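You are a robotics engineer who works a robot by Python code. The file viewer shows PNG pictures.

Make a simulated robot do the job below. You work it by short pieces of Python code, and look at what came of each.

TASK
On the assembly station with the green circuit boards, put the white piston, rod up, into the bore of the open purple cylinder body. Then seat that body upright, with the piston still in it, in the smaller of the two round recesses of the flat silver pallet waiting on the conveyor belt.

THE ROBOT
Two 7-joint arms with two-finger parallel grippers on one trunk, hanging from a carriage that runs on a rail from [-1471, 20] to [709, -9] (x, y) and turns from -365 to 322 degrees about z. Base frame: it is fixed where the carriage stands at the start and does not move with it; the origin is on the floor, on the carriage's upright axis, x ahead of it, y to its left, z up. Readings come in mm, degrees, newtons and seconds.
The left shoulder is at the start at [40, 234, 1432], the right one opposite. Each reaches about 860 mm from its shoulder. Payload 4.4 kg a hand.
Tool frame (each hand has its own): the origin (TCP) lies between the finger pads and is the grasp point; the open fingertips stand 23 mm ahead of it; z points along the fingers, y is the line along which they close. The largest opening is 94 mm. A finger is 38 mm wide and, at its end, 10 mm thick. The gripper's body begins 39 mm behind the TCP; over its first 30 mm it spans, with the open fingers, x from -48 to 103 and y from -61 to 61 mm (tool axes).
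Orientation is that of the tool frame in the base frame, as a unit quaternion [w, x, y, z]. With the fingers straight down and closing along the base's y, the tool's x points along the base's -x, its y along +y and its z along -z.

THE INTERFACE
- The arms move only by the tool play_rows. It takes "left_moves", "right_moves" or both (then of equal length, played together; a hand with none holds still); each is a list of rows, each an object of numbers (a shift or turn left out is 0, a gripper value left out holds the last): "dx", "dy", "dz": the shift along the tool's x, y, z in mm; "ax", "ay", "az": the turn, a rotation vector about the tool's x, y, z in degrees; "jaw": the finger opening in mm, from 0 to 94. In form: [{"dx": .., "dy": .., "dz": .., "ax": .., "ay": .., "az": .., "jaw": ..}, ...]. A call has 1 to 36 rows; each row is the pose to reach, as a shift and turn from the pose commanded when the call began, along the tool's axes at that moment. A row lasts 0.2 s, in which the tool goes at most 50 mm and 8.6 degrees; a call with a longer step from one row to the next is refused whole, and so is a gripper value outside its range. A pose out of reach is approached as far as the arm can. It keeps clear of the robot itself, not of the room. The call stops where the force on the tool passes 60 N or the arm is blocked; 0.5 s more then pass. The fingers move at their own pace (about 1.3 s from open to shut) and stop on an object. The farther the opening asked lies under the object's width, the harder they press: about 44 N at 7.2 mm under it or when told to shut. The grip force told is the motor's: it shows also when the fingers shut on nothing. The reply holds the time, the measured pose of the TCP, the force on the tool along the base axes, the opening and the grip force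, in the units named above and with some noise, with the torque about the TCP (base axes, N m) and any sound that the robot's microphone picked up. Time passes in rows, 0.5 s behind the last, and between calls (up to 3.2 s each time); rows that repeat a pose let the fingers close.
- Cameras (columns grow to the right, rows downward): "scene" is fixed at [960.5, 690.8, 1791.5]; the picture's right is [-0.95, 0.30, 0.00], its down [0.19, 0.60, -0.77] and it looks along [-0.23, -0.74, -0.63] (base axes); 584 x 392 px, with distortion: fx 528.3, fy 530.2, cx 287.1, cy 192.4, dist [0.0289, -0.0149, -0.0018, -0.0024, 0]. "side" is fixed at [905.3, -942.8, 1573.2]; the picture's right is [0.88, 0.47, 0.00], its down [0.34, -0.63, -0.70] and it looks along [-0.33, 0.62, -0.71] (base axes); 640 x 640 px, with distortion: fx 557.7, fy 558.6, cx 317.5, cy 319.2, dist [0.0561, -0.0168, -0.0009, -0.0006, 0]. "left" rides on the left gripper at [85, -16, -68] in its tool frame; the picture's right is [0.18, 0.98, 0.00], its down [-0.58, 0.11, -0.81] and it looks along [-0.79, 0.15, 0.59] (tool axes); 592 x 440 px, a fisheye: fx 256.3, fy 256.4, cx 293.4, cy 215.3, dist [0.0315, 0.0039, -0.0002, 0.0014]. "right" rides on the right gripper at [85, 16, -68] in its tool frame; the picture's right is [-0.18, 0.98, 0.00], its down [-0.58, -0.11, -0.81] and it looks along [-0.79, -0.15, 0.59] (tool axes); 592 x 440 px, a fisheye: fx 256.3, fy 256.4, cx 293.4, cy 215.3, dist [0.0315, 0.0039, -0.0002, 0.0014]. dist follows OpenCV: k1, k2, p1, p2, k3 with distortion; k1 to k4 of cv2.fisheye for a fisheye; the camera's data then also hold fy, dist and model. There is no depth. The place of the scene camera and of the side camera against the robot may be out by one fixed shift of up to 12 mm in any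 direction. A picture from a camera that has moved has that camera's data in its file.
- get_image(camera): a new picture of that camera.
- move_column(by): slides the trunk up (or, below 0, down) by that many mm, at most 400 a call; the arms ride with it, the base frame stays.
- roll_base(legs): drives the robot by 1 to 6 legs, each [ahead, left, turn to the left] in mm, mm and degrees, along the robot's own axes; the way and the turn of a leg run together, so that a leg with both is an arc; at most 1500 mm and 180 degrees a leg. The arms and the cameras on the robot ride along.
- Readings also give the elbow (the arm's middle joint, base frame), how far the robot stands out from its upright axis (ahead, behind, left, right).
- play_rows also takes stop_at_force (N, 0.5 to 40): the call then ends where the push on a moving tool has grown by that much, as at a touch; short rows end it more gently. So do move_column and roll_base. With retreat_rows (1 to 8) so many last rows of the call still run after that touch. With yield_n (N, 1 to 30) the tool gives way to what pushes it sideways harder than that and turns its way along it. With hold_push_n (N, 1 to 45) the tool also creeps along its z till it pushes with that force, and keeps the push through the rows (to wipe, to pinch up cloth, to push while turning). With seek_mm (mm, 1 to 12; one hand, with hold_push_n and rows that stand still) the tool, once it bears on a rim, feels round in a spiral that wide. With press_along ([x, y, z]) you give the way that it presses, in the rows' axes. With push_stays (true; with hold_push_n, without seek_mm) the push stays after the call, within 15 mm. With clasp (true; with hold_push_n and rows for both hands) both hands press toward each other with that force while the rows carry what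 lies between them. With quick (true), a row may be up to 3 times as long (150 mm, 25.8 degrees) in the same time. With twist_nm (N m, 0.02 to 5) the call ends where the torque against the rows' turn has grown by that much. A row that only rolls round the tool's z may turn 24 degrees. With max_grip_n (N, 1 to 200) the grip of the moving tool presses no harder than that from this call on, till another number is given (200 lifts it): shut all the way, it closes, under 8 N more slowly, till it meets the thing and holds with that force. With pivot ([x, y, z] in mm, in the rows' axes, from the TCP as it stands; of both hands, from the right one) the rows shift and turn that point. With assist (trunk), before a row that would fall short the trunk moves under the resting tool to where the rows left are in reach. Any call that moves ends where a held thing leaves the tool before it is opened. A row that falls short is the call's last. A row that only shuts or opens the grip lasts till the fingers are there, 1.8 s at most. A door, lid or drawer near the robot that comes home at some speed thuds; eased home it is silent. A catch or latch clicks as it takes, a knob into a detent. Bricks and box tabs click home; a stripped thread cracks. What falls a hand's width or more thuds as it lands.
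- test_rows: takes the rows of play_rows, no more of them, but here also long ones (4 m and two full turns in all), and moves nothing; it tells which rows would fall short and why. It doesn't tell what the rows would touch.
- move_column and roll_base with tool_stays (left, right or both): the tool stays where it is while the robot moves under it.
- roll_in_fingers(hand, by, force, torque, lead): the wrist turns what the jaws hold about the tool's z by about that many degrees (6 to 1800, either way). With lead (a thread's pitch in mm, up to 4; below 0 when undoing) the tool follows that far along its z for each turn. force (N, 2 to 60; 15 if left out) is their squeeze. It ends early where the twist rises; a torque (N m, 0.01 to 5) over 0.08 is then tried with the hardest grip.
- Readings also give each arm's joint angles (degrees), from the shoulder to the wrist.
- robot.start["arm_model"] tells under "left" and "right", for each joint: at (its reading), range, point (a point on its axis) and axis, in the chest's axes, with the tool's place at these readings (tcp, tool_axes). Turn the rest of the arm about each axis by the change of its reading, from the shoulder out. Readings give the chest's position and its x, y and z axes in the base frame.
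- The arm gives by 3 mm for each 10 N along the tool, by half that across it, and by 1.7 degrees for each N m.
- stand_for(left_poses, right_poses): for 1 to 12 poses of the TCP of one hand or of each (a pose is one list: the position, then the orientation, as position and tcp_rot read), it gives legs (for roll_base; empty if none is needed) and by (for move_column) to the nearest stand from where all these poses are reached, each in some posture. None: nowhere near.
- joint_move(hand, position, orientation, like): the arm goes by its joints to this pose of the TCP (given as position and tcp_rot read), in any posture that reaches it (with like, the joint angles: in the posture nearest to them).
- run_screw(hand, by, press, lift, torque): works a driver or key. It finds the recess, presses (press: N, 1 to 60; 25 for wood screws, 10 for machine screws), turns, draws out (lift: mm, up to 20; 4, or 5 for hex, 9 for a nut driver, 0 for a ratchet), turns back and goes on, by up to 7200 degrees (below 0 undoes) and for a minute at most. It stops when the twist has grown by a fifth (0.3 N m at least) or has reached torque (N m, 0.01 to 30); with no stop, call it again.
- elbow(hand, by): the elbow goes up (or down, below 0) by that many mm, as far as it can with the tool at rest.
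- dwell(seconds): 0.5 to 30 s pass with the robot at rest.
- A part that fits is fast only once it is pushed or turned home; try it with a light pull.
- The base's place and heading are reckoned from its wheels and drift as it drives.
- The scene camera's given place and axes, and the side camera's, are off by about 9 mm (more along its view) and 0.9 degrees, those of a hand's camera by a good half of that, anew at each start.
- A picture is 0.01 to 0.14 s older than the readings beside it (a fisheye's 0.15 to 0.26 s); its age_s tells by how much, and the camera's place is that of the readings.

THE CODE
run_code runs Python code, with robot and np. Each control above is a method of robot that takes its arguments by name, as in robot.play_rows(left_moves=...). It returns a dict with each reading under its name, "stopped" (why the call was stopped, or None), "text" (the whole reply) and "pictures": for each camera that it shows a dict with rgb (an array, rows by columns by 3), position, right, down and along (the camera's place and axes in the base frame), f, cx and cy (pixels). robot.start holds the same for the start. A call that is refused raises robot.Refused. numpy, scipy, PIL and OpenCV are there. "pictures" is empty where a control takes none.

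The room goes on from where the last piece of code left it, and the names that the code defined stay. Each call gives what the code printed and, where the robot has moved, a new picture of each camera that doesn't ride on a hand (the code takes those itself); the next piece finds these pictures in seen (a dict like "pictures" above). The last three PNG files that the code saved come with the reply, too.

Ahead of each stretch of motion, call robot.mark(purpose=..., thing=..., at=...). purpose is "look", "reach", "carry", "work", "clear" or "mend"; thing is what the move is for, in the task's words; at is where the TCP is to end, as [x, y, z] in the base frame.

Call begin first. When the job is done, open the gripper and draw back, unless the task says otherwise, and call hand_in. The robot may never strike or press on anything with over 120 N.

Request:
begin()

```text
The code runs in /workdir/runs/start0.
time_s: 0.0
left_position: [447.0, -26.8, 1105.8]
left_tcp_rot: [0.0, 0.0, 1.0, 0.0]
left_ft_force: [0.0, -0.5, 0.6]
left_wrist_torque: [-0.03, -0.04, 0.0]
left_width: 93.9
left_grasp_force: 0.0
left_joint angles: [40.4, 4.9, -55.2, 97.1, 38.6, -114.0, 64.2]
left_elbow: [296.1, 243.0, 1158.5]
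right_position: [245.2, -376.1, 1132.7]
right_tcp_rot: [0.001, -0.001, 1.0, 0.0]
right_ft_force: [0.2, -0.9, 0.1]
right_wrist_torque: [0.04, -0.01, 0.0]
right_width: 94.1
right_grasp_force: 0.1
right_joint angles: [-13.3, 95.8, -23.6, 143.2, 62.1, -64.1, 59.1]
right_elbow: [73.0, -608.0, 1448.8]
trunk travel left (down, up): [-569.0, 201.0]
robot x, y, heading: [-3.8, 0.8, 0.1]
stands out: [499.0, 94.0, 310.0, 683.0]
chest position: [0.8, 1.0, 1432.8]
chest axes: [[1.0, 0.0, 0.0], [0.0, 1.0, 0.0], [0.0, 0.0, 1.0]]
at 0 s; pictures: scene, side
```

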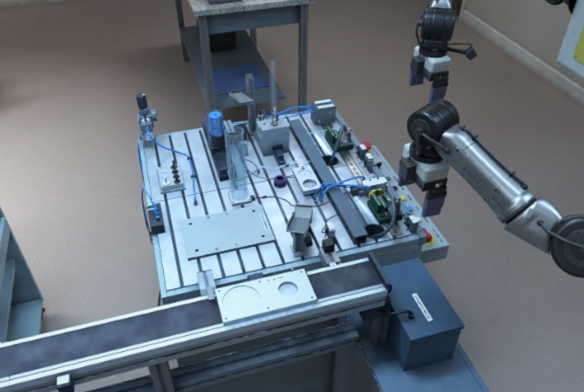

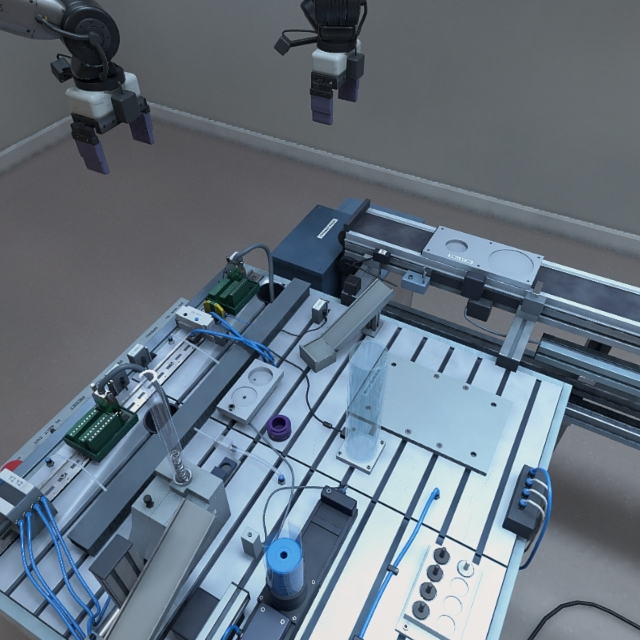

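```python
from PIL import Image
import cv2
print(robot.start.keys())
P = robot.start['pictures']
for k,v in P.items(): print(k, {a:(b if a!='rgb' else b.shape) for a,b in v.items()})
def crop(p, box, s, name):
    im = Image.fromarray(p['rgb'] if isinstance(p,dict) else p).crop(box)
    im = im.resize((int(im.width*s), int(im.height*s)), Image.BICUBIC)
    im.save(name)
crop(P['scene'], (130,50,450,340), 4, 'a.png')
crop(P['side'], (130,300,500,640), 3.5, 'b.png')
print(robot.start['arm_model'])
```

```text
dict_keys(['stopped', 'text', 'time_s', 'left_position', 'left_tcp_rot', 'left_ft_force', 'left_wrist_torque', 'left_width', 'left_grasp_force', 'left_joint angles', 'left_elbow', 'right_position', 'right_tcp_rot', 'right_ft_force', 'right_wrist_torque', 'right_width', 'right_grasp_force', 'right_joint angles', 'right_elbow', 'trunk travel left (down, up)', 'robot x, y, heading', 'stands out', 'chest position', 'chest axes', 'pictures', 'arm_model'])
scene {'position': array([ 960.5,  690.8, 1791.5]), 'right': array([-0.9543,  0.2989,  0.    ]), 'down': array([ 0.1895,  0.605 , -0.7734]), 'along': array([-0.2312, -0.738 , -0.634 ]), 'f': 528.3, 'cx': 287.1, 'cy': 192.4, 'fy': 530.2, 'dist': array([ 0.0289, -0.0149, -0.0018, -0.0024,  0.    ]), 'model': 'radial', 'age_s': 0.032, 'rgb': (392, 584, 3)}
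right {'position': array([ 158.8, -361. , 1202. ]), 'right': array([ 1.838e-01,  9.830e-01, -5.000e-04]), 'down': array([ 0.581 , -0.1083,  0.8066]), 'along': array([ 0.7928, -0.1485, -0.5911]), 'f': 256.3, 'cx': 293.4, 'cy': 215.3, 'fy': 256.4, 'dist': array([ 0.0315,  0.0039, -0.0002,  0.0014]), 'model': 'fisheye', 'age_s': 0.233, 'rgb': (440, 592, 3)}
left {'position': array([ 362. ,  -44.5, 1172. ]), 'right': array([-0.183 ,  0.9831,  0.0013]), 'down': array([0.581 , 0.1071, 0.8069]), 'along': array([ 0.7931,  0.1485, -0.5907]), 'f': 256.3, 'cx': 293.4, 'cy': 215.3, 'fy': 256.4, 'dist': array([ 0.0315,  0.0039, -0.0002,  0.0014]), 'model': 'fisheye', 'age_s': 0.196, 'rgb': (440, 592, 3)}
side {'position': array([ 905.3, -942.8, 1573.2]), 'right': array([0.8823, 0.4707, 0.    ]), 'down': array([ 0.3363, -0.6303, -0.6997]), 'along': array([-0.3294,  0.6173, -0.7144]), 'f': 557.7, 'cx': 317.5, 'cy': 319.2, 'fy': 558.6, 'dist': array([ 0.0561, -0.0168, -0.0009, -0.0006,  0.    ]), 'model': 'radial', 'age_s': 0.045, 'rgb': (640, 640, 3)}
{'left': {'at': [40.38, 4.91, -55.2, 97.08, 38.56, -114.04, 64.23], 'range': [[-66.0, 170.0], [-23.0, 147.0], [-147.0, 147.0], [2.0, 144.0], [-164.0, 164.0], [-115.0, 115.0], [-172.0, 172.0]], 'point': [[40.0, 161.4, 0.0], [40.0, 234.3, 0.0], [112.5, 244.0, -85.2], [296.8, 240.8, -274.3], [360.0, 154.7, -254.2], [447.9, -27.3, -164.0], [447.9, -27.3, -219.0]], 'axis': [[0.0, -1.0, 0.0], [0.7617, 0.0, 0.6479], [-0.6455, -0.0857, 0.7589], [-0.5938, -0.5687, -0.5693], [-0.3971, 0.8224, -0.4073], [-0.9005, -0.4348, 0.0], [0.0, -0.0001, 1.0]], 'slides': [False, False, False, False, False, False, False], 'tcp': [447.9, -27.3, -326.0], 'tool_axes': [[-1.0, -0.0001, 0.0], [-0.0001, 1.0, 0.0001], [0.0, 0.0001, -1.0]]}, 'right': {'at': [-13.26, 95.82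, -23.63, 143.22, 62.14, -64.09, 59.14], 'range': [[-66.0, 170.0], [-23.0, 147.0], [-147.0, 147.0], [2.0, 144.0], [-164.0, 164.0], [-115.0, 115.0], [-172.0, 172.0]], 'point': [[40.0, -161.4, 0.0], [40.0, -234.4, 0.0], [42.6, -346.1, 11.1], [73.7, -608.2, 18.3], [142.2, -547.4, -40.4], [244.1, -376.4, -137.2], [244.1, -376.4, -192.2]], 'axis': [[0.0, -1.0, 0.0], [-0.9733, 0.0, 0.2293], [0.0232, -0.9948, 0.0987], [0.5991, 0.0929, 0.7952], [0.4606, 0.7725, -0.4372], [0.859, -0.512, 0.0003], [0.0001, -0.0004, -1.0]], 'slides': [False, False, False, False, False, False, False], 'tcp': [244.1, -376.4, -299.2], 'tool_axes': [[-1.0, -0.001, -0.0001], [-0.001, 1.0, -0.0004], [0.0001, -0.0004, -1.0]]}}
at 0 s; pictures: a.png, b.png
```

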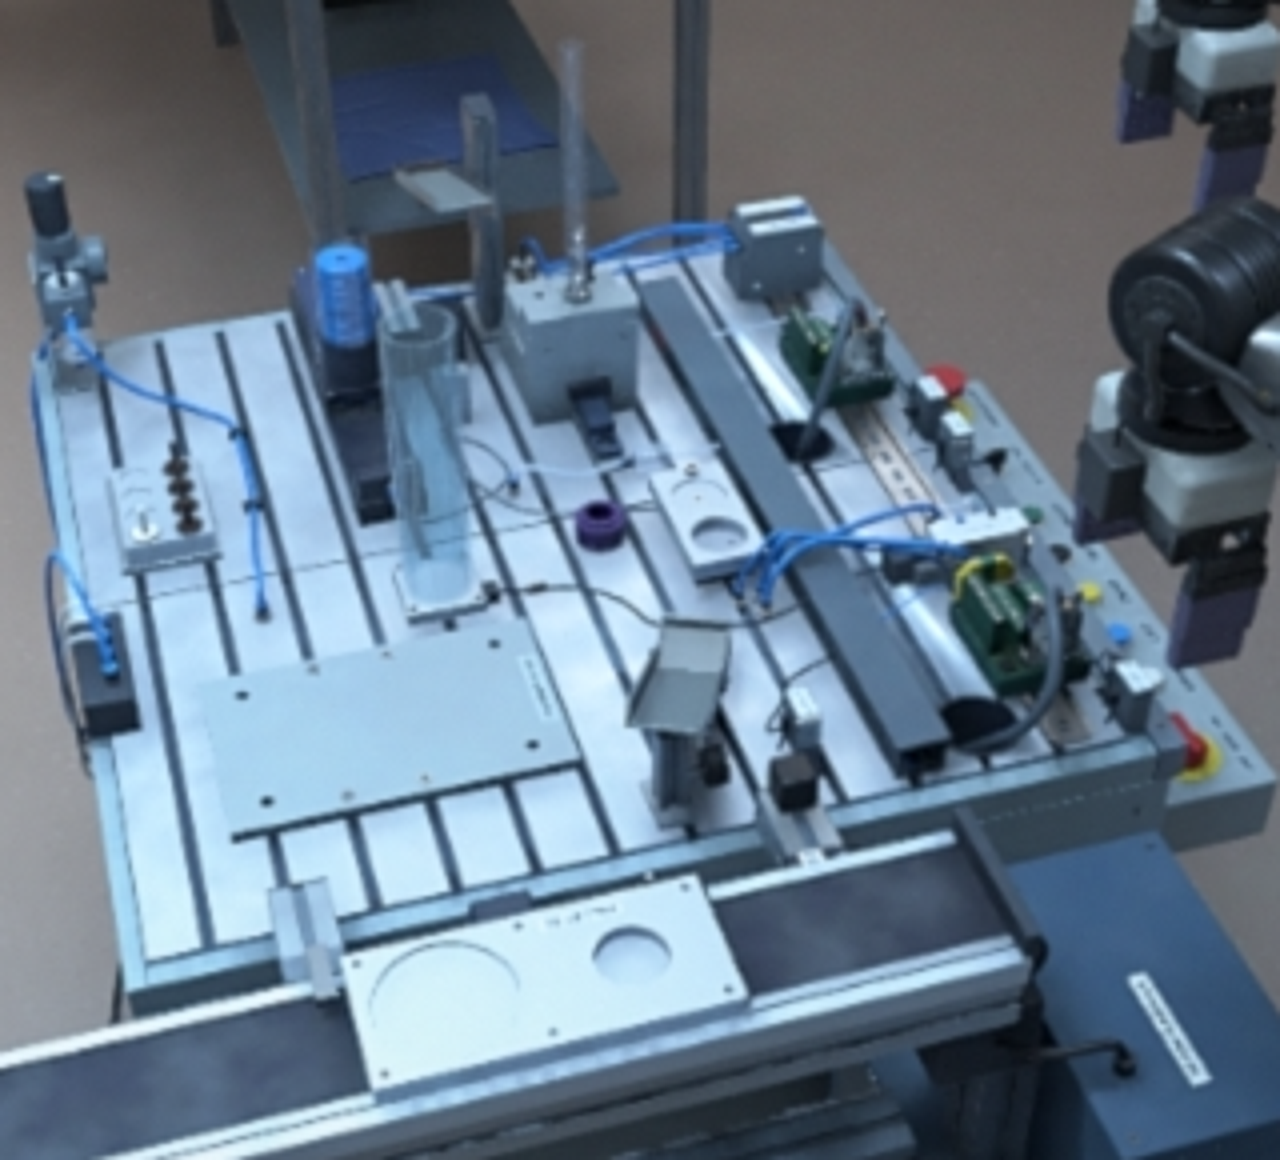

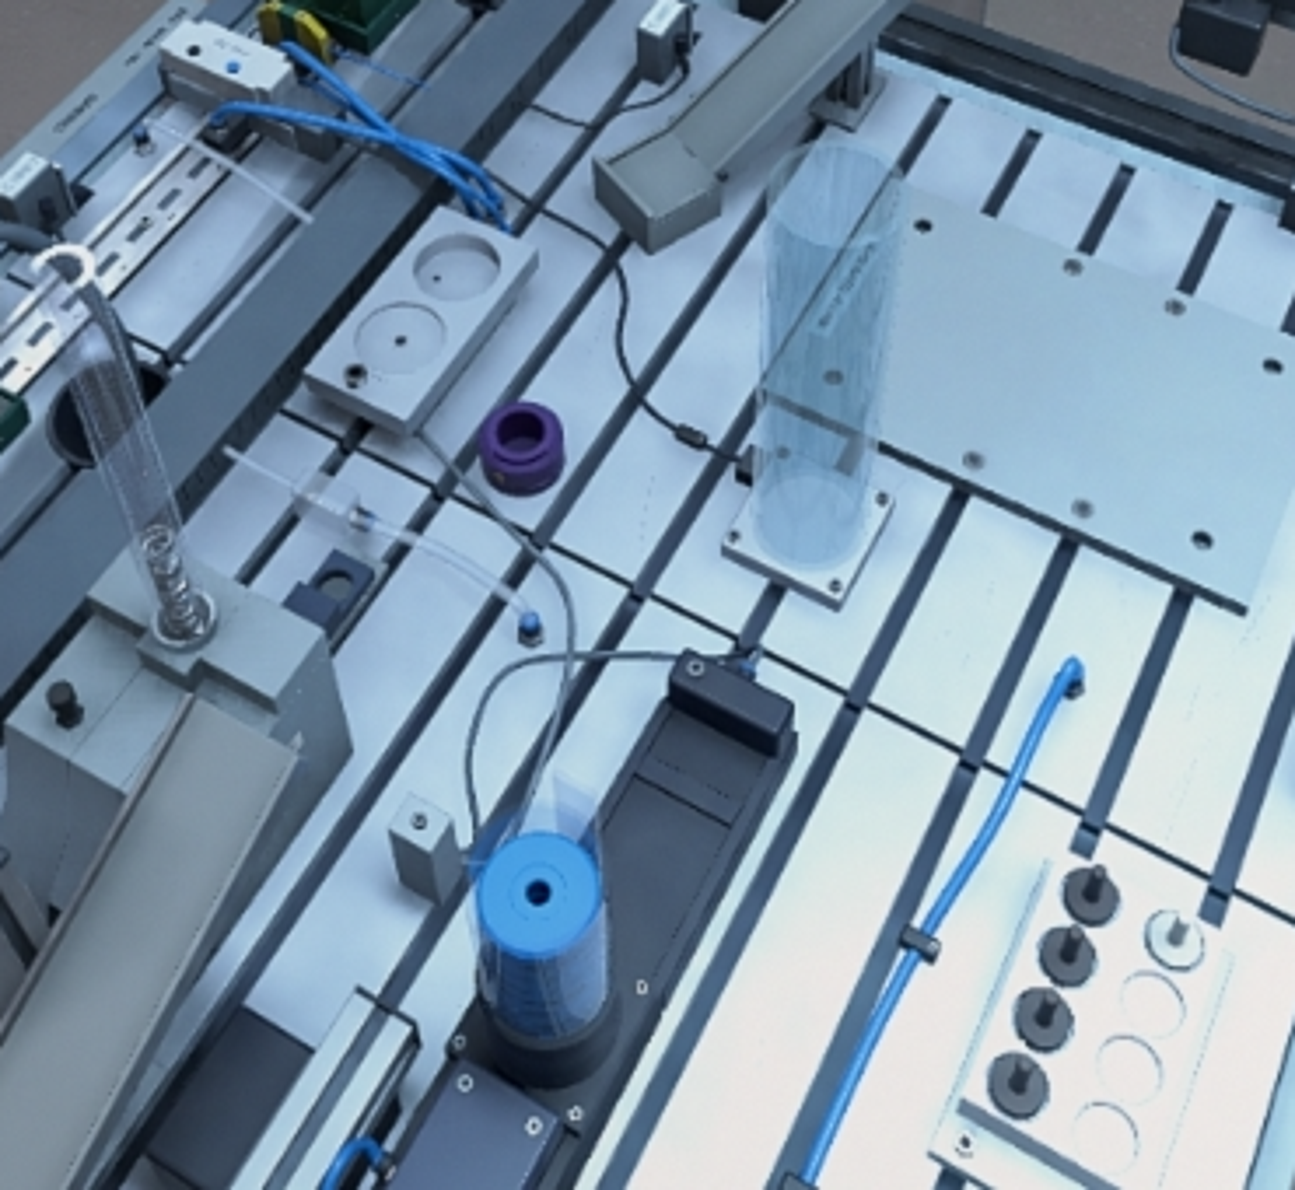

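```python
crop(P['left'], (0,0,592,440), 2, 'a.png')
crop(P['right'], (0,0,592,440), 2, 'b.png')
crop(P['side'], (330,190,640,420), 4, 'c.png')
```

```text
at 0 s; pictures: a.png, b.png, c.png
```

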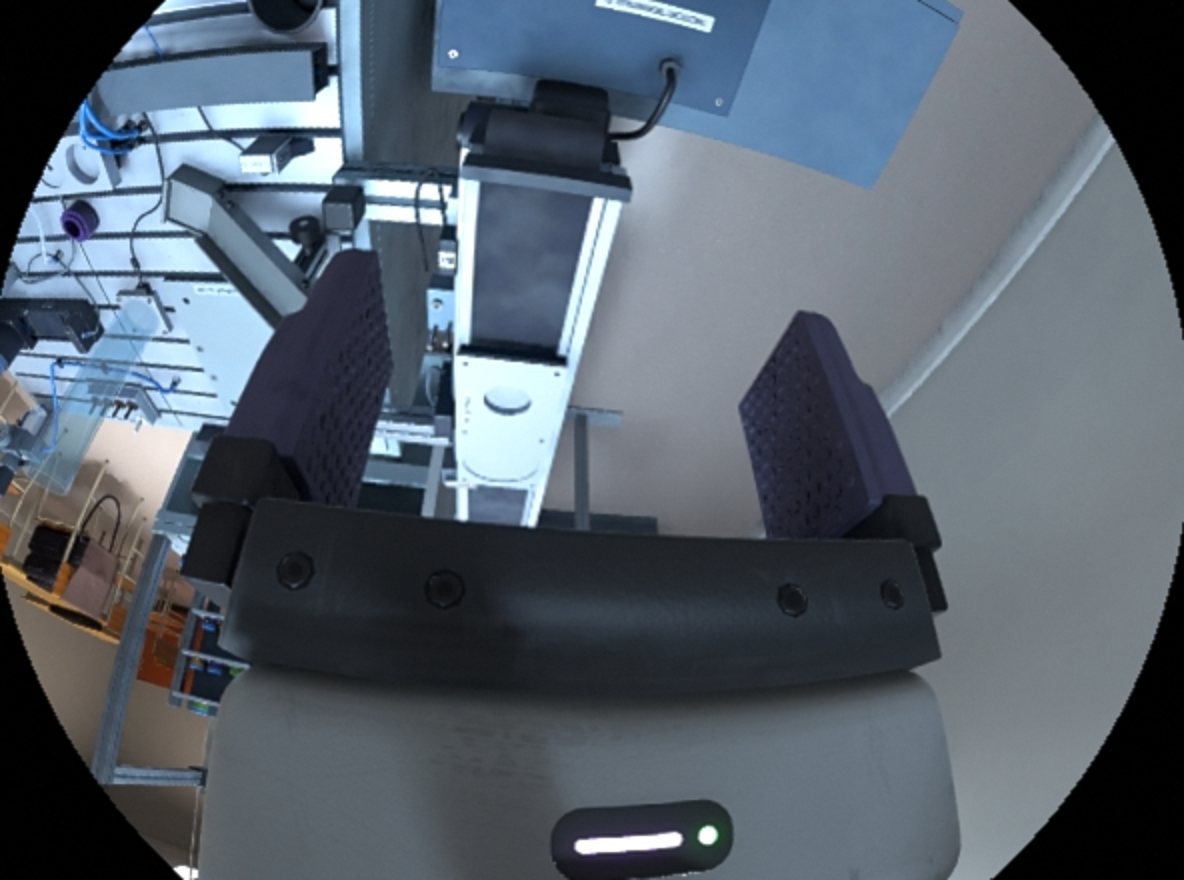

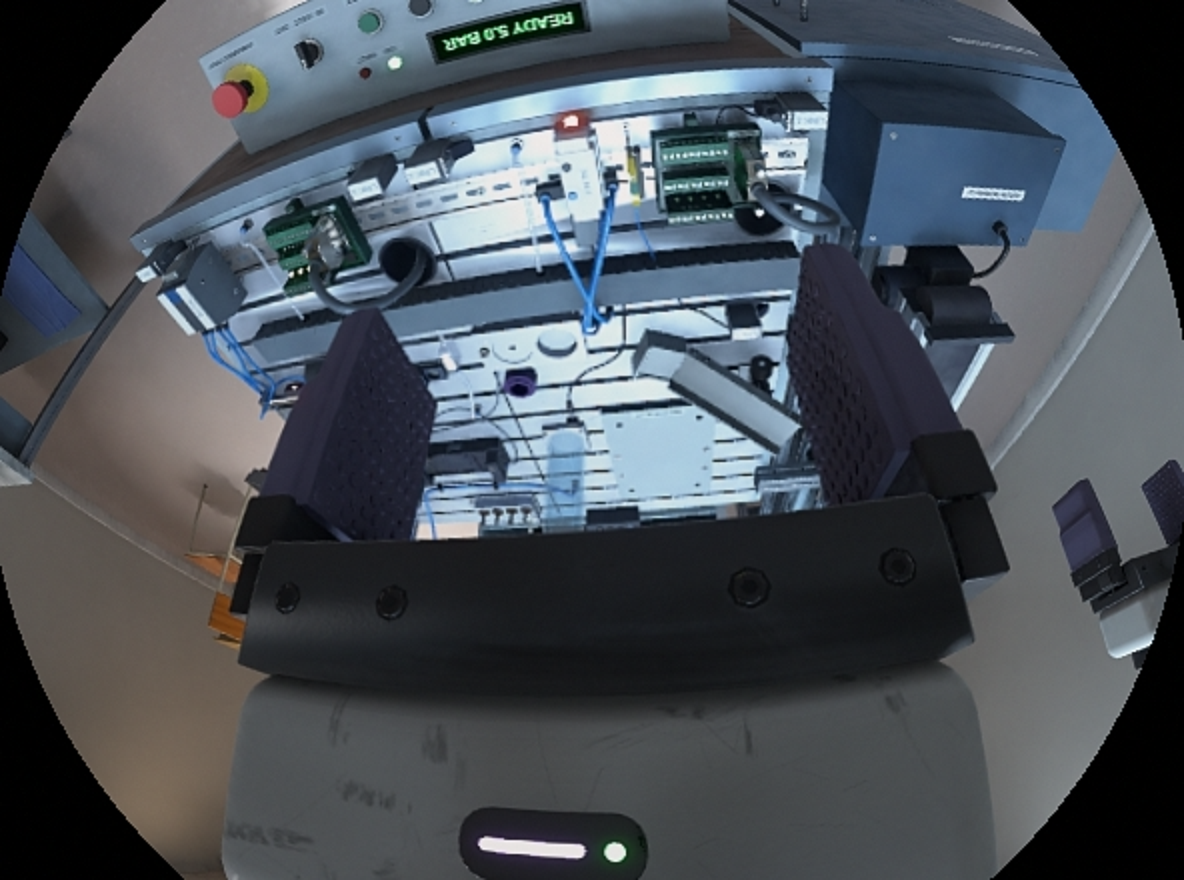

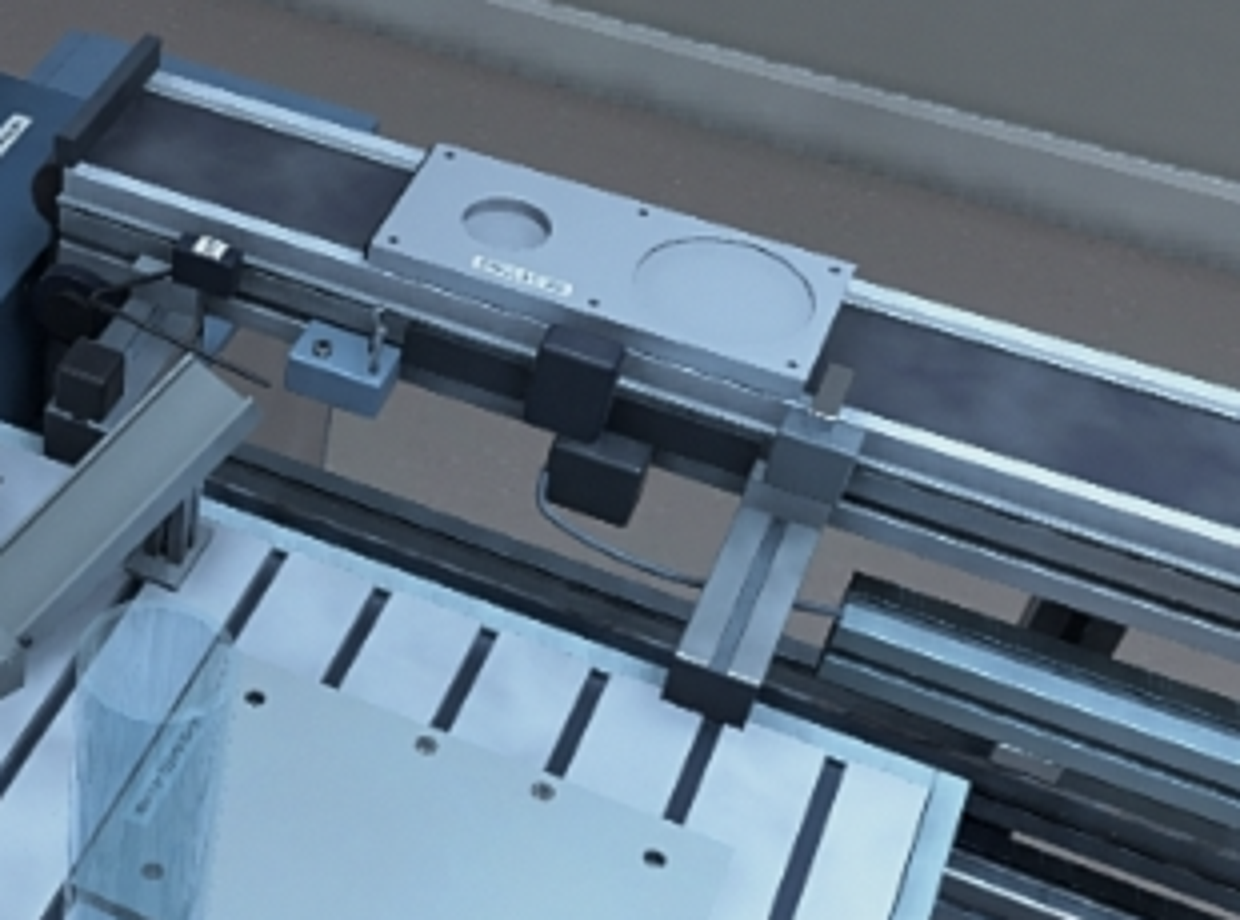

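```python
from scipy.spatial.transform import Rotation as Rot
from scipy.optimize import least_squares
def Kof(p): return np.array([[p['f'],0,p['cx']],[0,p['fy'],p['cy']],[0,0,1.]])
def Rof(p):
    R=np.array([p['right'],p['down'],p['along']],float)
    u,s,vt=np.linalg.svd(R); return u@vt
def ray(p,uv):
    uv=np.array(uv,float).reshape(-1,1,2)
    if p['model']=='fisheye':
        x=(uv[:,0,0]-p['cx'])/p['f']; y=(uv[:,0,1]-p['cy'])/p['fy']
        td=np.hypot(x,y); t=td.copy(); k=p['dist']
        for i in range(30):
            f=t*(1+k[0]*t**2+k[1]*t**4+k[2]*t**6+k[3]*t**8)-td
            df=1+3*k[0]*t**2+5*k[1]*t**4+7*k[2]*t**6+9*k[3]*t**8
            t-=f/df
        d=np.stack([np.sin(t)*x/np.maximum(td,1e-9),np.sin(t)*y/np.maximum(td,1e-9),np.cos(t)],1)
    else:
        n=cv2.undistortPoints(uv,Kof(p),np.array(p['dist'],float)).reshape(-1,2)
        d=np.c_[n,np.ones(len(n))]
    d=d@Rof(p); d/=np.linalg.norm(d,axis=1,keepdims=True)
    return d if len(d)>1 else d[0]
def proj(p,X):
    X=np.array(X,float); one=X.ndim==1
    c=(X.reshape(-1,3)-p['position'])@Rof(p).T
    if p['model']=='fisheye':
        r=np.hypot(c[:,0],c[:,1]); t=np.arctan2(r,c[:,2]); k=p['dist']
        td=t*(1+k[0]*t**2+k[1]*t**4+k[2]*t**6+k[3]*t**8)
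        uv=np.c_[p['f']*td*c[:,0]/np.maximum(r,1e-9)+p['cx'],p['fy']*td*c[:,1]/np.maximum(r,1e-9)+p['cy']]
    else:
        uv=cv2.projectPoints(c,np.zeros(3),np.zeros(3),Kof(p),np.array(p['dist'],float))[0].reshape(-1,2)
    return uv[0] if one else uv
def tri(obs):
    A=np.zeros((3,3));b=np.zeros(3)
    for p,uv in obs:
        d=ray(p,uv);M=np.eye(3)-np.outer(d,d);A+=M;b+=M@p['position']
    X=np.linalg.solve(A,b)
    res=[float(np.linalg.norm(np.cross(X-p['position'],ray(p,uv)))) for p,uv in obs]
    return X.round(1),np.round(res,1)
def onz(p,uv,z):
    d=ray(p,uv); 
    if d.ndim==1: return p['position']+d*(z-p['position'][2])/d[2]
    return p['position']+d*((z-p['position'][2])/d[:,2])[:,None]
def grab(cam,n=1):
    ps=[]
    for i in range(n):
        r=robot.get_image(camera=cam); ps.append(r['pictures'][cam])
    p=dict(ps[-1]); p['rgb']=np.mean([q['rgb'].astype(float) for q in ps],0).round().astype(np.uint8)
    for k in ['position','right','down','along']: p[k]=np.mean([q[k] for q in ps],0)
    p['reply']={k:v for k,v in r.items() if k!='pictures'}
    return p
S=grab('scene',4); D=grab('side',4)
print(D['reply'])
crop(S,(140,140,340,240),6,'a.png')
crop(D,(380,520,500,640),9,'b.png')
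crop(D,(200,350,400,490),6,'c.png')
```

```text
{'stopped': None, 'text': 'taken', 'taken': ''}
at 0 s; pictures: a.png, b.png, c.png
```

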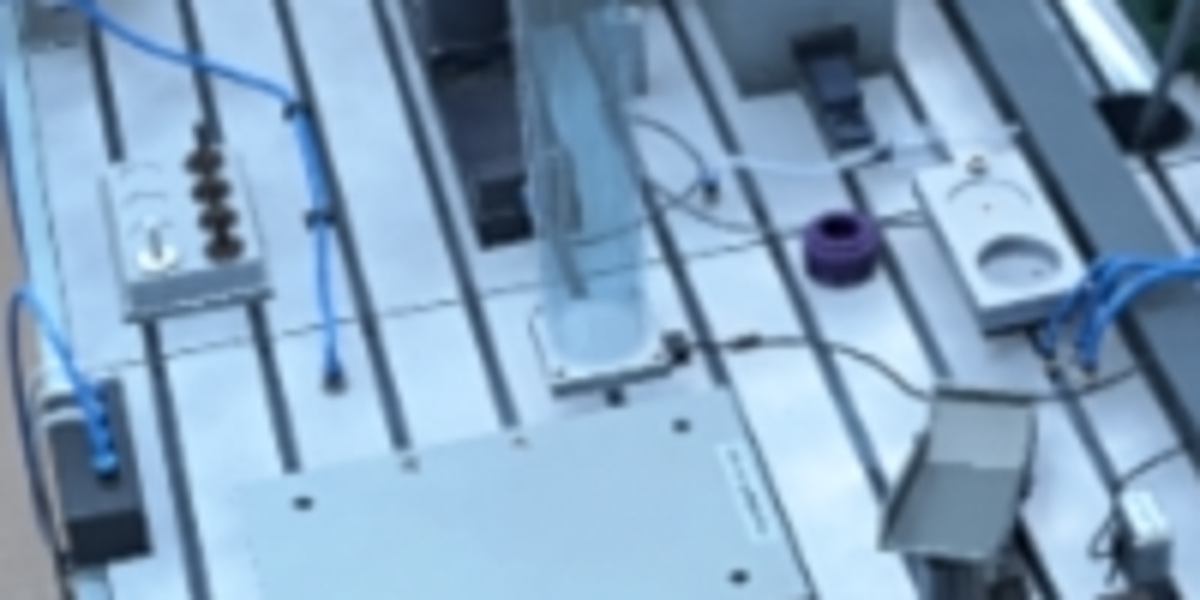

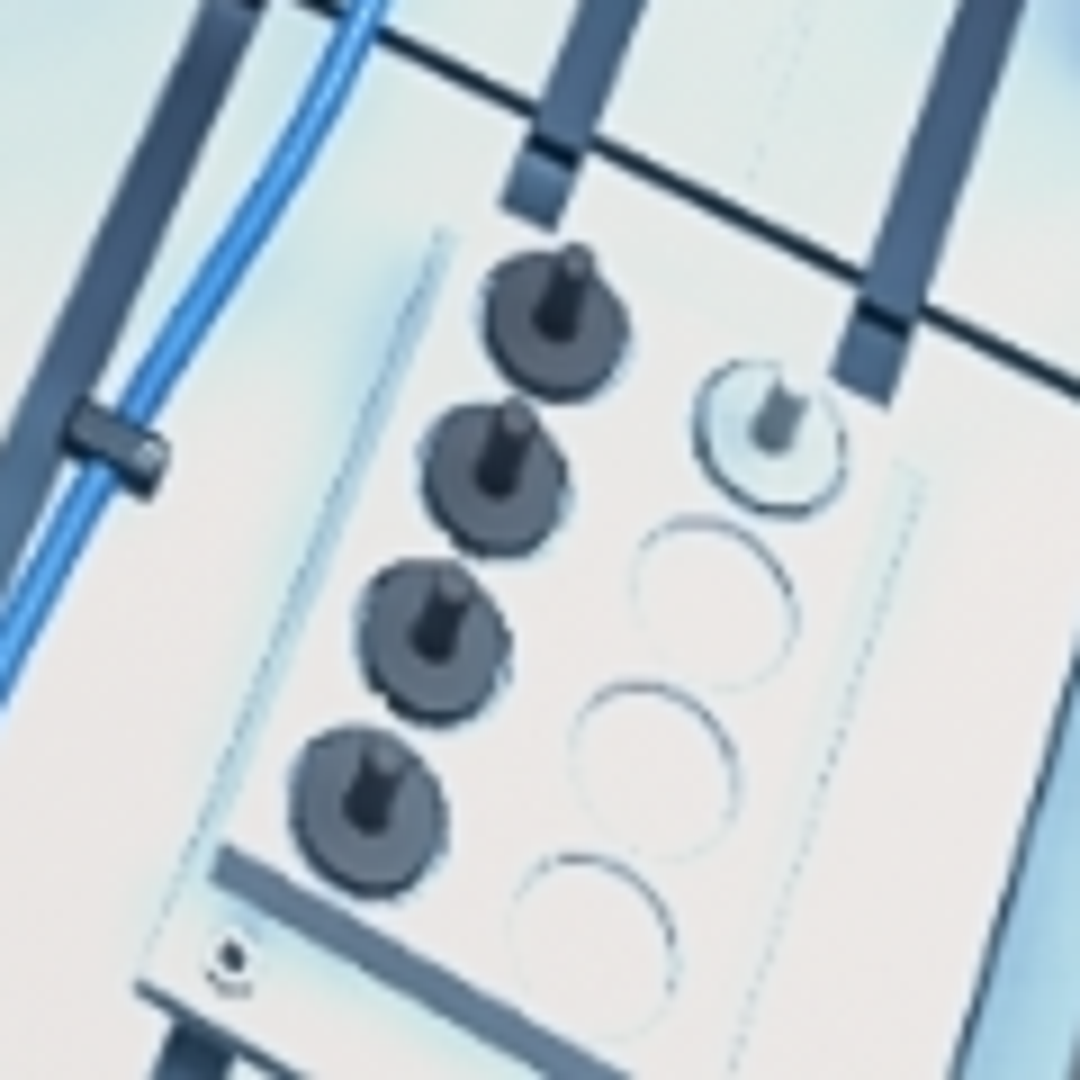

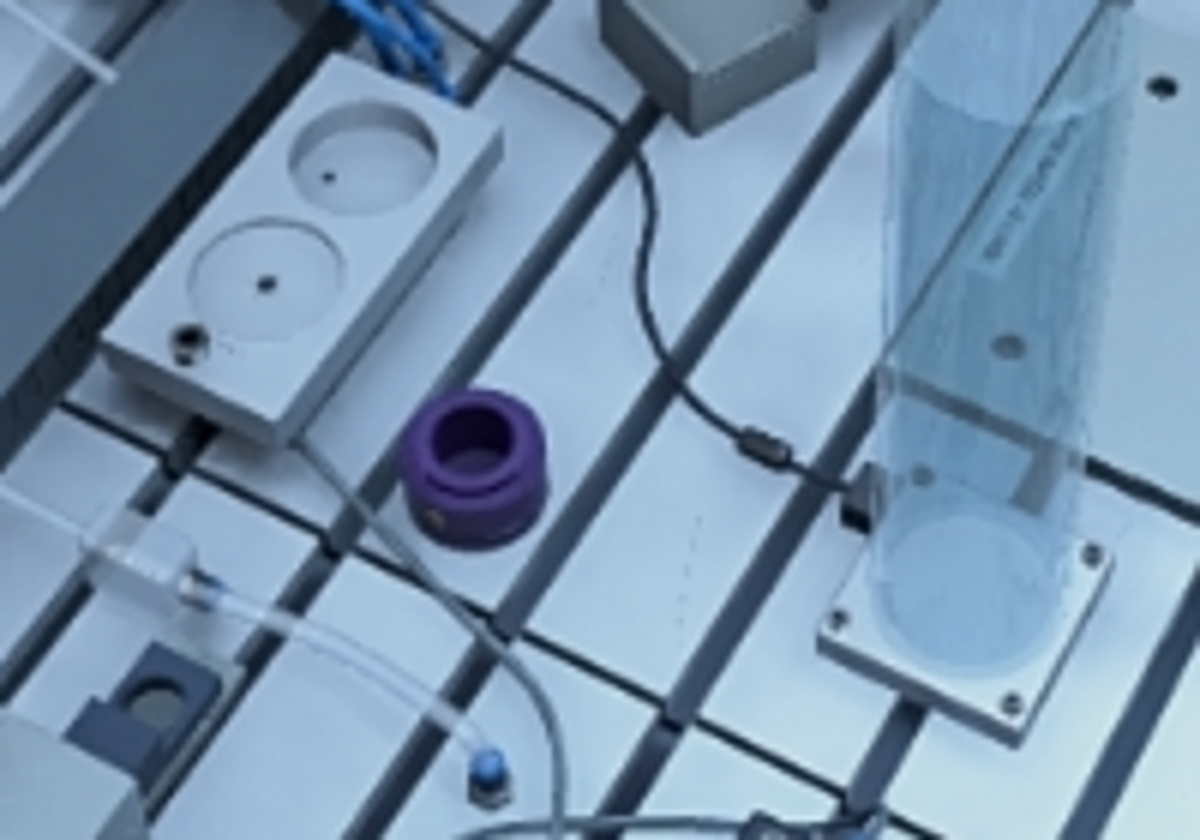

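```python
def U(x0,y0,s): return lambda X,Y: (x0+(X+.5)/s-.5, y0+(Y+.5)/s-.5)
sa=U(140,140,6); sA=U(130,50,4); db=U(380,520,9); dc=U(200,350,6); dB=U(130,300,3.5); dC=U(330,190,4); h2=U(0,0,2)
L0=P['left'];R0=P['right']
pts={
'body top':[(S,sa(839,227)),(D,dc(472,436))],
'white disc':[(S,sa(158,258)),(D,db(771,436))],
'black1':[(S,sa(223,246)),(D,db(557,322))],
'black4':[(S,sa(204,160)),(D,db(369,808))],
'plate hole1':[(S,sa(303,502)),(D,dB(1202,540))],
'plate hole2':[(S,sa(739,577)),(D,dB(923,226))],
'plate hole3':[(S,sA(267,801)),(D,dB(1272,366))],
'nest':[(S,sa(1019,261)),(D,dc(363,157))],
'pal small':[(S,sA(631,955)),(D,dC(507,224))],
'pal h1':[(S,sA(684,887)),(D,dC(392,240))],
'pal h2':[(S,sA(728,989)),(D,dC(449,155))],
'pal h3':[(S,sA(357,964)),(D,dC(792,364))],
'pal h4':[(S,sA(384,1073)),(D,dC(835,270))],
'tube top':[(S,sA(417,325)),(D,dB(835,190))],
'tube bot':[(S,sa(598,330)),(D,dc(968,590))],
'blue top':[(S,sA(341,259)),(D,dB(538,892))],
'spring tube top':[(S,sA(571,45)),(D,dB(62,268))],
}
for k,v in pts.items(): print(k,*tri(v))
print('body hand',tri([(L0,h2(75,224)),(R0,h2(520,387))]))
print('all',tri(pts['body top']+[(L0,h2(75,224)),(R0,h2(520,387))]))
print('pal',tri(pts['pal small']+[(L0,h2(508,400))]))
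```

```text
body top [ 606.9 -521.   814.1] [1.8 1.8]
white disc [ 938.3 -598.8  814. ] [3.8 3.8]
black1 [ 906.  -598.2  814.3] [3.5 3.5]
black4 [ 904.7 -673.6  813.9] [3.4 3.4]
plate hole1 [ 897.9 -418.1  797.7] [3.7 3.7]
plate hole2 [ 719.  -308.6  798.7] [2.9 2.9]
plate hole3 [ 899.2 -310.5  798.4] [3.9 3.9]
nest [ 533.3 -458.7  821.6] [2.2 2.2]
pal small [732.4 -42.6 887.5] [2.5 2.5]
pal h1 [687.9 -81.1 887.7] [1.7 1.7]
pal h2 [689.1  -3.4 888.4] [2.1 2.1]
pal h3 [878.9 -82.  887.6] [3.4 3.4]
pal h4 [880.4  -5.6 888.1] [3.6 3.6]
tube top [ 739.1 -492.  1023.1] [0.5 0.5]
tube bot [ 740.  -493.5  801.3] [3.3 3.3]
blue top [ 750.  -736.3  934.9] [1.6 1.6]
spring tube top [ 570.2 -698.2 1105.2] [0.2 0.2]
body hand (array([ 594.5, -524.5,  805.6]), array([3.6, 3.6]))
all (array([ 600.4, -524.1,  806.3]), array([5.5, 8.7, 4.3, 7.9]))
pal (array([729.4, -46.2, 881.7]), array([1.5, 8.2, 7.8]))
at 0 s; pictures: none, as the robot has not moved
```

```python
def circ(p,uvs,z):
    X=onz(p,uvs,z)[:,:2]
    A=np.c_[2*X,np.ones(len(X))]; s=np.linalg.lstsq(A,(X**2).sum(1),rcond=None)[0]
    r=np.sqrt(s[2]+s[0]**2+s[1]**2)
    return s[:2].round(2),round(2*r,2),(np.linalg.norm(X-s[:2],axis=1)-r).round(2)
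print('bore',circ(D,[dc(430,438),dc(472,403),dc(515,438),dc(472,474)],814))
print('white',circ(D,[db(704,425),db(750,365),db(840,450),db(790,507),db(730,483)],814))
print('black',circ(D,[db(484,312),db(540,250),db(630,332),db(570,402),db(510,372)],814))
print('recess',circ(D,[dC(462,222),dC(505,196),dC(552,227),dC(510,251)],887.5))
print('recess',circ(S,[sA(591,957),sA(631,925),sA(671,952),sA(631,985)],887.5))
# rod heights
for base,top in [(db(559,322),db(576,260)),(db(497,476),db(514,415)),(db(772,436),db(792,375))]:
    B=onz(D,base,814); 
    zs=np.arange(814,850,.1); e=[np.linalg.norm(proj(D,[B[0],B[1],z])-top) for z in zs]; print(B,zs[np.argmin(e)]-814,min(e))
q=[0,0,1,0]
poses=[[935,-600,850]+q,[935,-600,950]+q,[600,-524,820]+q,[600,-524,1080]+q,[730,-45,905]+q,[730,-45,1000]+q]
print(robot.stand_for(right_poses=poses))
crop(S,(0,0,584,392),2.4,'a.png')
crop(D,(0,0,640,640),2,'b.png')
```

```text
bore (array([ 609.21, -521.81]), np.float64(22.65), array([ 0.07, -0.07,  0.07, -0.07]))
white (array([ 942.18, -598.76]), np.float64(19.73), array([-0.19,  0.15, -0.13,  0.11,  0.06]))
black (array([ 909.6 , -598.56]), np.float64(21.6), array([-0.06,  0.15, -0.19,  0.27, -0.19]))
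recess (array([734.66, -42.83]), np.float64(43.54), array([-0.02,  0.02, -0.02,  0.02]))
recess (array([729.76, -43.34]), np.float64(43.52), array([ 0.42, -0.43,  0.42, -0.42]))
[ 909.67906981 -598.08012634  814.        ] 21.400000000004866 0.6905677645824251
[ 908.93318597 -623.32562389  814.        ] 21.800000000004957 0.6374460612424818
[ 942.25643179 -598.83308551  814.        ] 21.100000000004798 0.8875916917664889
{'stopped': None, 'text': 'legs: [[462.9, -6.2, 0.0]]\nby: -300.0', 'legs': [[462.9, -6.2, 0.0]], 'by': -300.0, 'pictures': {}}
at 0 s; pictures: scene, side, a.png, b.png
```

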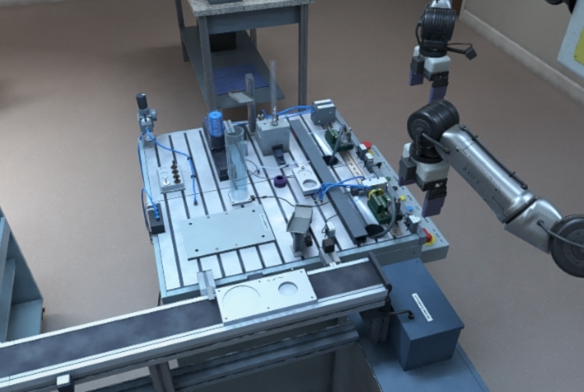

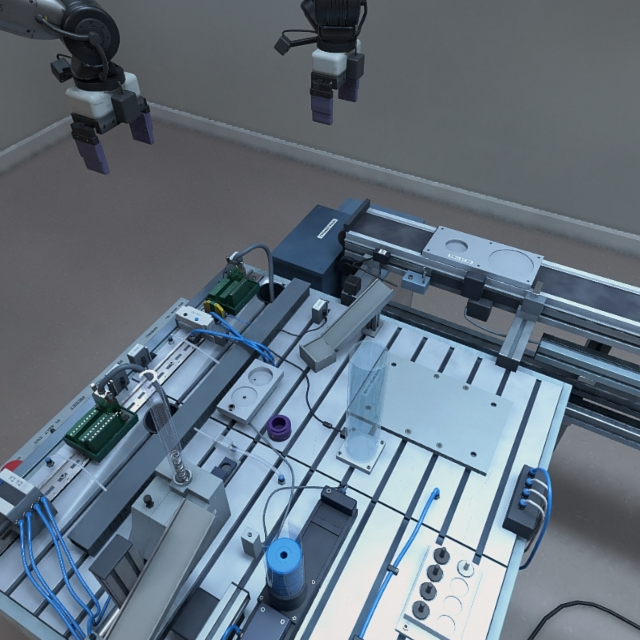

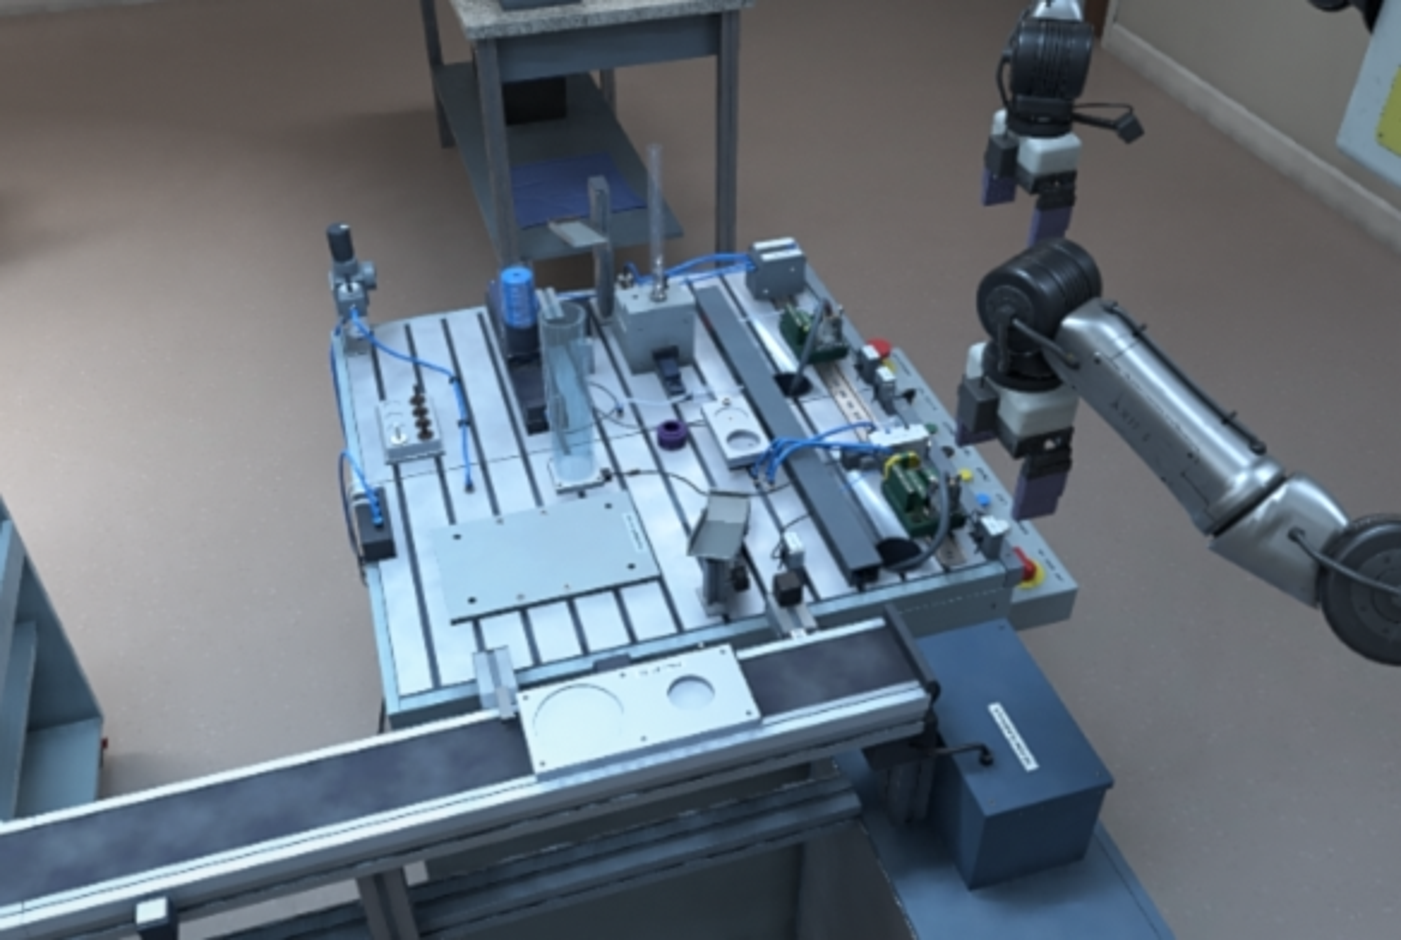

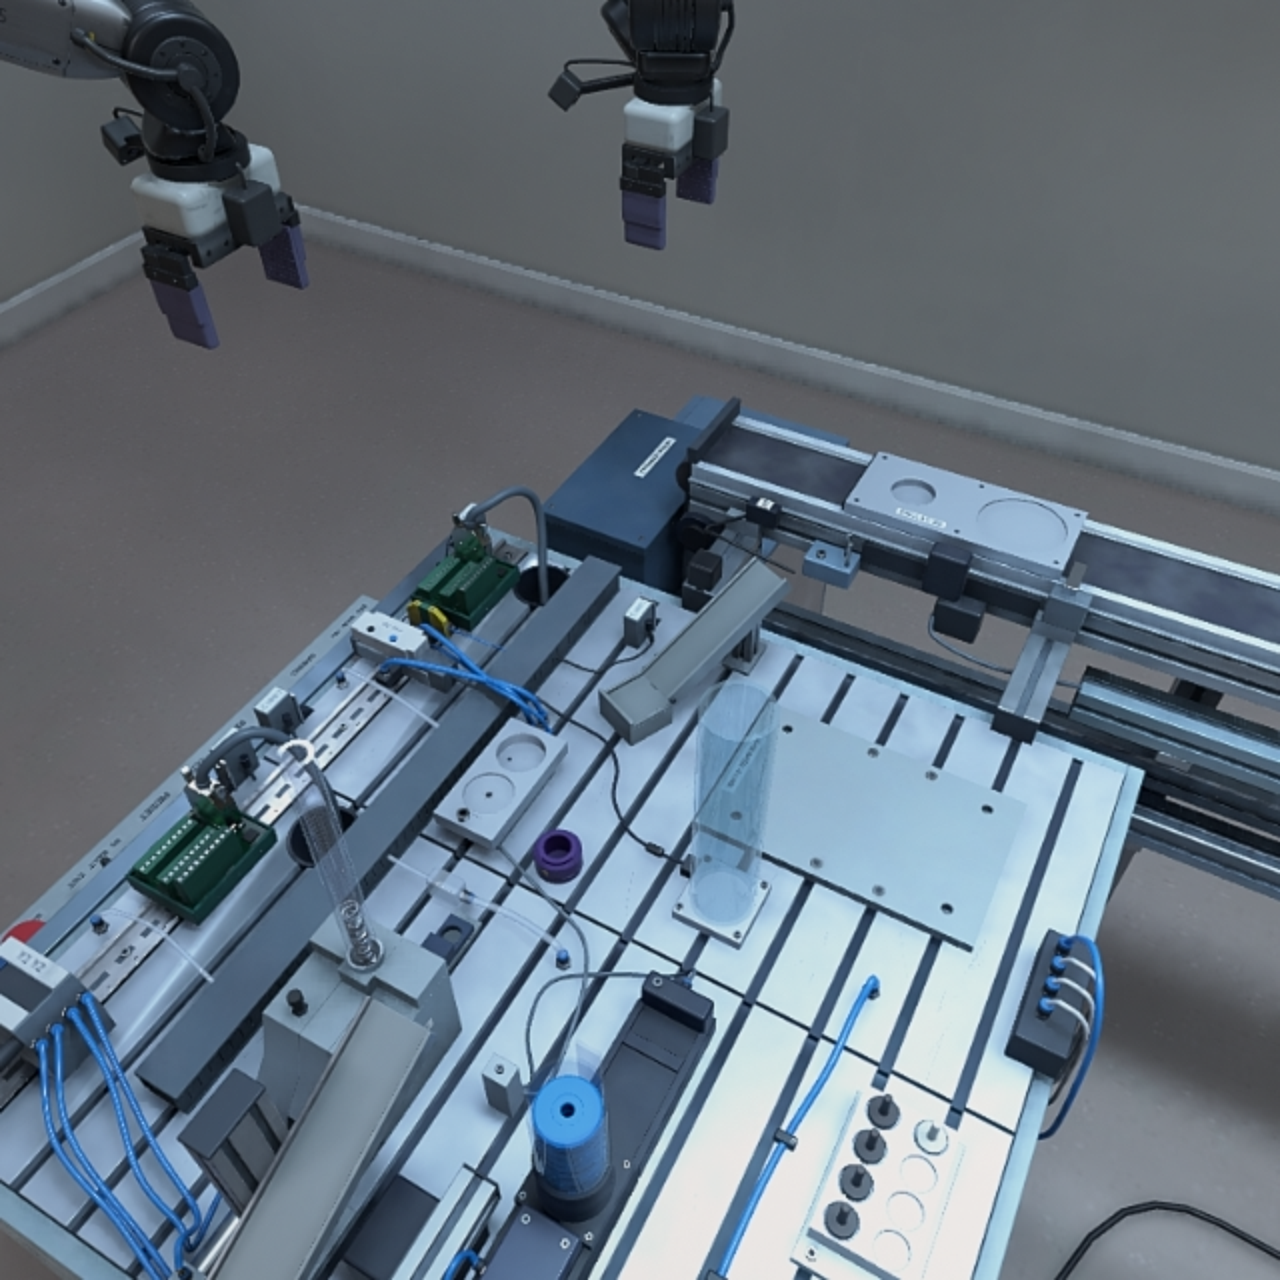

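```python
AM=robot.start['arm_model']['right']
def fk(qd,chest):
    pts=[np.array(p,float) for p in AM['point']]; ax=[np.array(a,float) for a in AM['axis']]
    tcp=np.array(AM['tcp'],float); T=np.array(AM['tool_axes'],float).T
    for i in range(7):
        R=Rot.from_rotvec(ax[i]/np.linalg.norm(ax[i])*np.radians(qd[i]-AM['at'][i])).as_matrix()
        for j in range(i+1,7): pts[j]=pts[i]+R@(pts[j]-pts[i]); ax[j]=R@ax[j]
        tcp=pts[i]+R@(tcp-pts[i]); T=R@T
    return tcp+chest,T,[p+chest for p in pts]
RD=np.diag([-1.,1,-1])
def ik(pos,Rt,chest,q0):
    lo,hi=np.array(AM['range']).T
    def f(q):
        t,T,_=fk(q,chest); return np.r_[t-pos,200*Rot.from_matrix(T@Rt.T).as_rotvec(),0.01*(q-q0)]
    s=least_squares(f,np.clip(q0,lo+.1,hi-.1),bounds=(lo,hi)); return s.x,np.linalg.norm(s.fun[:6])
way=[[935,-600,950],[935,-600,840],[860,-600,930],[600,-590,930],[600,-524,815],[620,-400,960],[730,-45,960],[730,-45,900]]
for bx in [540,580,620]:
    ch=np.array([bx,-7,1432.8]); q=np.array(AM['at']); cur=np.array([245+bx,-383,1133.]); print('bx',bx)
    for w in way:
        for s in np.linspace(0,1,6)[1:]:
            q,e=ik(cur+(np.array(w)-cur)*s,RD,ch,q)
        cur=np.array(w,float); print(w,q.round(0),round(e,1),fk(q,ch)[2][3].round(0))
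d=ray(S,(558,62))
for y in [100,50,0,-50,-100]: print(S['position']+d*(y-S['position'][1])/d[1])
s24=U(0,0,2.4); d2=U(0,0,2)
for k,v in {
 'chute top a':[(S,sA(628,722)),(D,d2(791,583))],
 'chute top b':[(S,sA(703,733)),(D,d2(756,559))],
 'chute low a':[(S,sA(665,622)),(D,d2(629,719))],
 'chute low b':[(S,sA(728,627)),(D,d2(599,690))],
 'springbox a':[(S,sA(527,323)),(D,d2(448,962))],
 'valve':[(S,sA(110,668)),(D,d2(1066,940))],
 'mag end':[(S,sa(485,185)),(D,d2(713,1005))],
 'mag top':[(S,sA(395,285)),(D,d2(583,1042))],
 'fit':[(S,sa(710,172)),(D,d2(562,956))],
 'clear box':[(S,sa(884,152)),(D,d2(467,896))],
}.items(): print(k,*tri(v))
```

```text
bx 540
[935, -600, 950] [ 10.  62. -30.  74.  66. -67.  -1.] 0.0 [ 641. -564. 1251.]
[935, -600, 840] [ 17.  48. -33.  49.  63. -58. -14.] 0.0 [ 682. -507. 1187.]
[860, -600, 930] [ -5.  69. -28.  82.  70. -56.   3.] 0.0 [ 594. -585. 1282.]
[600, -590, 930] [-27.  93. -61. 103.  11. -10.  80.] 0.0 [ 589. -617. 1418.]
[600, -524, 815] [-17.  72. -64.  91.  22. -19.  61.] 0.0 [ 551. -589. 1294.]
[620, -400, 960] [-22.  84. -59. 131.  12. -47.  79.] 0.0 [ 571. -611. 1367.]
[730, -45, 960] [   4.   21.  -67.  122.   12. -104.   71.] 0.0 [ 620. -349. 1075.]
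[730, -45, 900] [  3.  21. -68. 112.  11. -93.  70.] 0.0 [ 613. -350. 1075.]
bx 580
[935, -600, 950] [  2.  67. -29.  81.  69. -62.   2.] 0.0 [ 652. -581. 1275.]
[935, -600, 840] [  9.  53. -33.  58.  65. -55. -10.] 0.0 [ 684. -528. 1198.]
[860, -600, 930] [-14.  74. -28.  88.  72. -49.   7.] 0.0 [ 620. -598. 1314.]
[600, -590, 930] [-22.  93. -72. 103. -22. -11. 113.] 0.0 [ 624. -617. 1417.]
[600, -524, 815] [-12.  73. -78.  91.  -1. -17.  88.] 0.0 [ 599. -591. 1297.]
[620, -400, 960] [-12.  85. -78. 131.   1. -46.  88.] 0.0 [ 614. -612. 1371.]
[730, -45, 960] [   7.   24.  -77.  125.   12. -103.   81.] 0.0 [ 671. -364. 1081.]
[730, -45, 900] [  6.  24. -78. 114.  11. -92.  79.] 0.0 [ 664. -365. 1081.]
bx 620
[935, -600, 950] [ -6.  73. -29.  86.  72. -55.   6.] 0.0 [ 673. -596. 1308.]
[935, -600, 840] [  2.  57. -34.  65.  67. -51.  -6.] 0.0 [ 693. -546. 1215.]
[860, -600, 930] [-21.  80. -31.  92.  73. -40.  11.] 0.0 [ 657. -608. 1348.]
[600, -590, 930] [-22.  92. -78. 102. -46. -14. 135.] 0.0 [ 659. -617. 1413.]
[600, -524, 815] [-12.  73. -85.  90. -21. -18. 109.] 0.0 [ 635. -590. 1295.]
[620, -400, 960] [ -9.  85. -88. 131. -10. -46.  97.] 0.0 [ 651. -612. 1369.]
[730, -45, 960] [   6.   24.  -83.  126.    9. -103.   86.] 0.0 [ 700. -368. 1081.]
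[730, -45, 900] [  5.  25. -84. 116.   8. -92.  85.] 0.0 [ 695. -370. 1081.]
[ 344.31855465  100.         1432.51807522]
[ 292.17049732   50.         1402.13707279]
[ 240.02244       0.         1371.75607035]
[ 187.87438268  -50.         1341.37506792]
[ 135.72632535 -100.         1310.99406548]
chute top a [ 677.9 -221.   887.2] [1.9 1.9]
chute top b [ 635.2 -201.6  883.3] [1.9 1.9]
chute low a [ 598.9 -380.7  818.4] [0. 0.]
chute low b [ 558.2 -362.8  817.9] [0.1 0.1]
springbox a [ 618.9 -675.3  888.5] [2. 2.]
valve [ 980.9 -428.4  836.1] [4.1 4.1]
mag end [ 775.  -590.7  827.3] [4.6 4.6]
mag top [ 726.4 -694.6  927.7] [11.4 11.4]
fit [ 655.3 -598.   803.7] [3.4 3.4]
clear box [ 563.1 -588.4  802.9] [3. 3.]
at 0 s; pictures: none, as the robot has not moved
```

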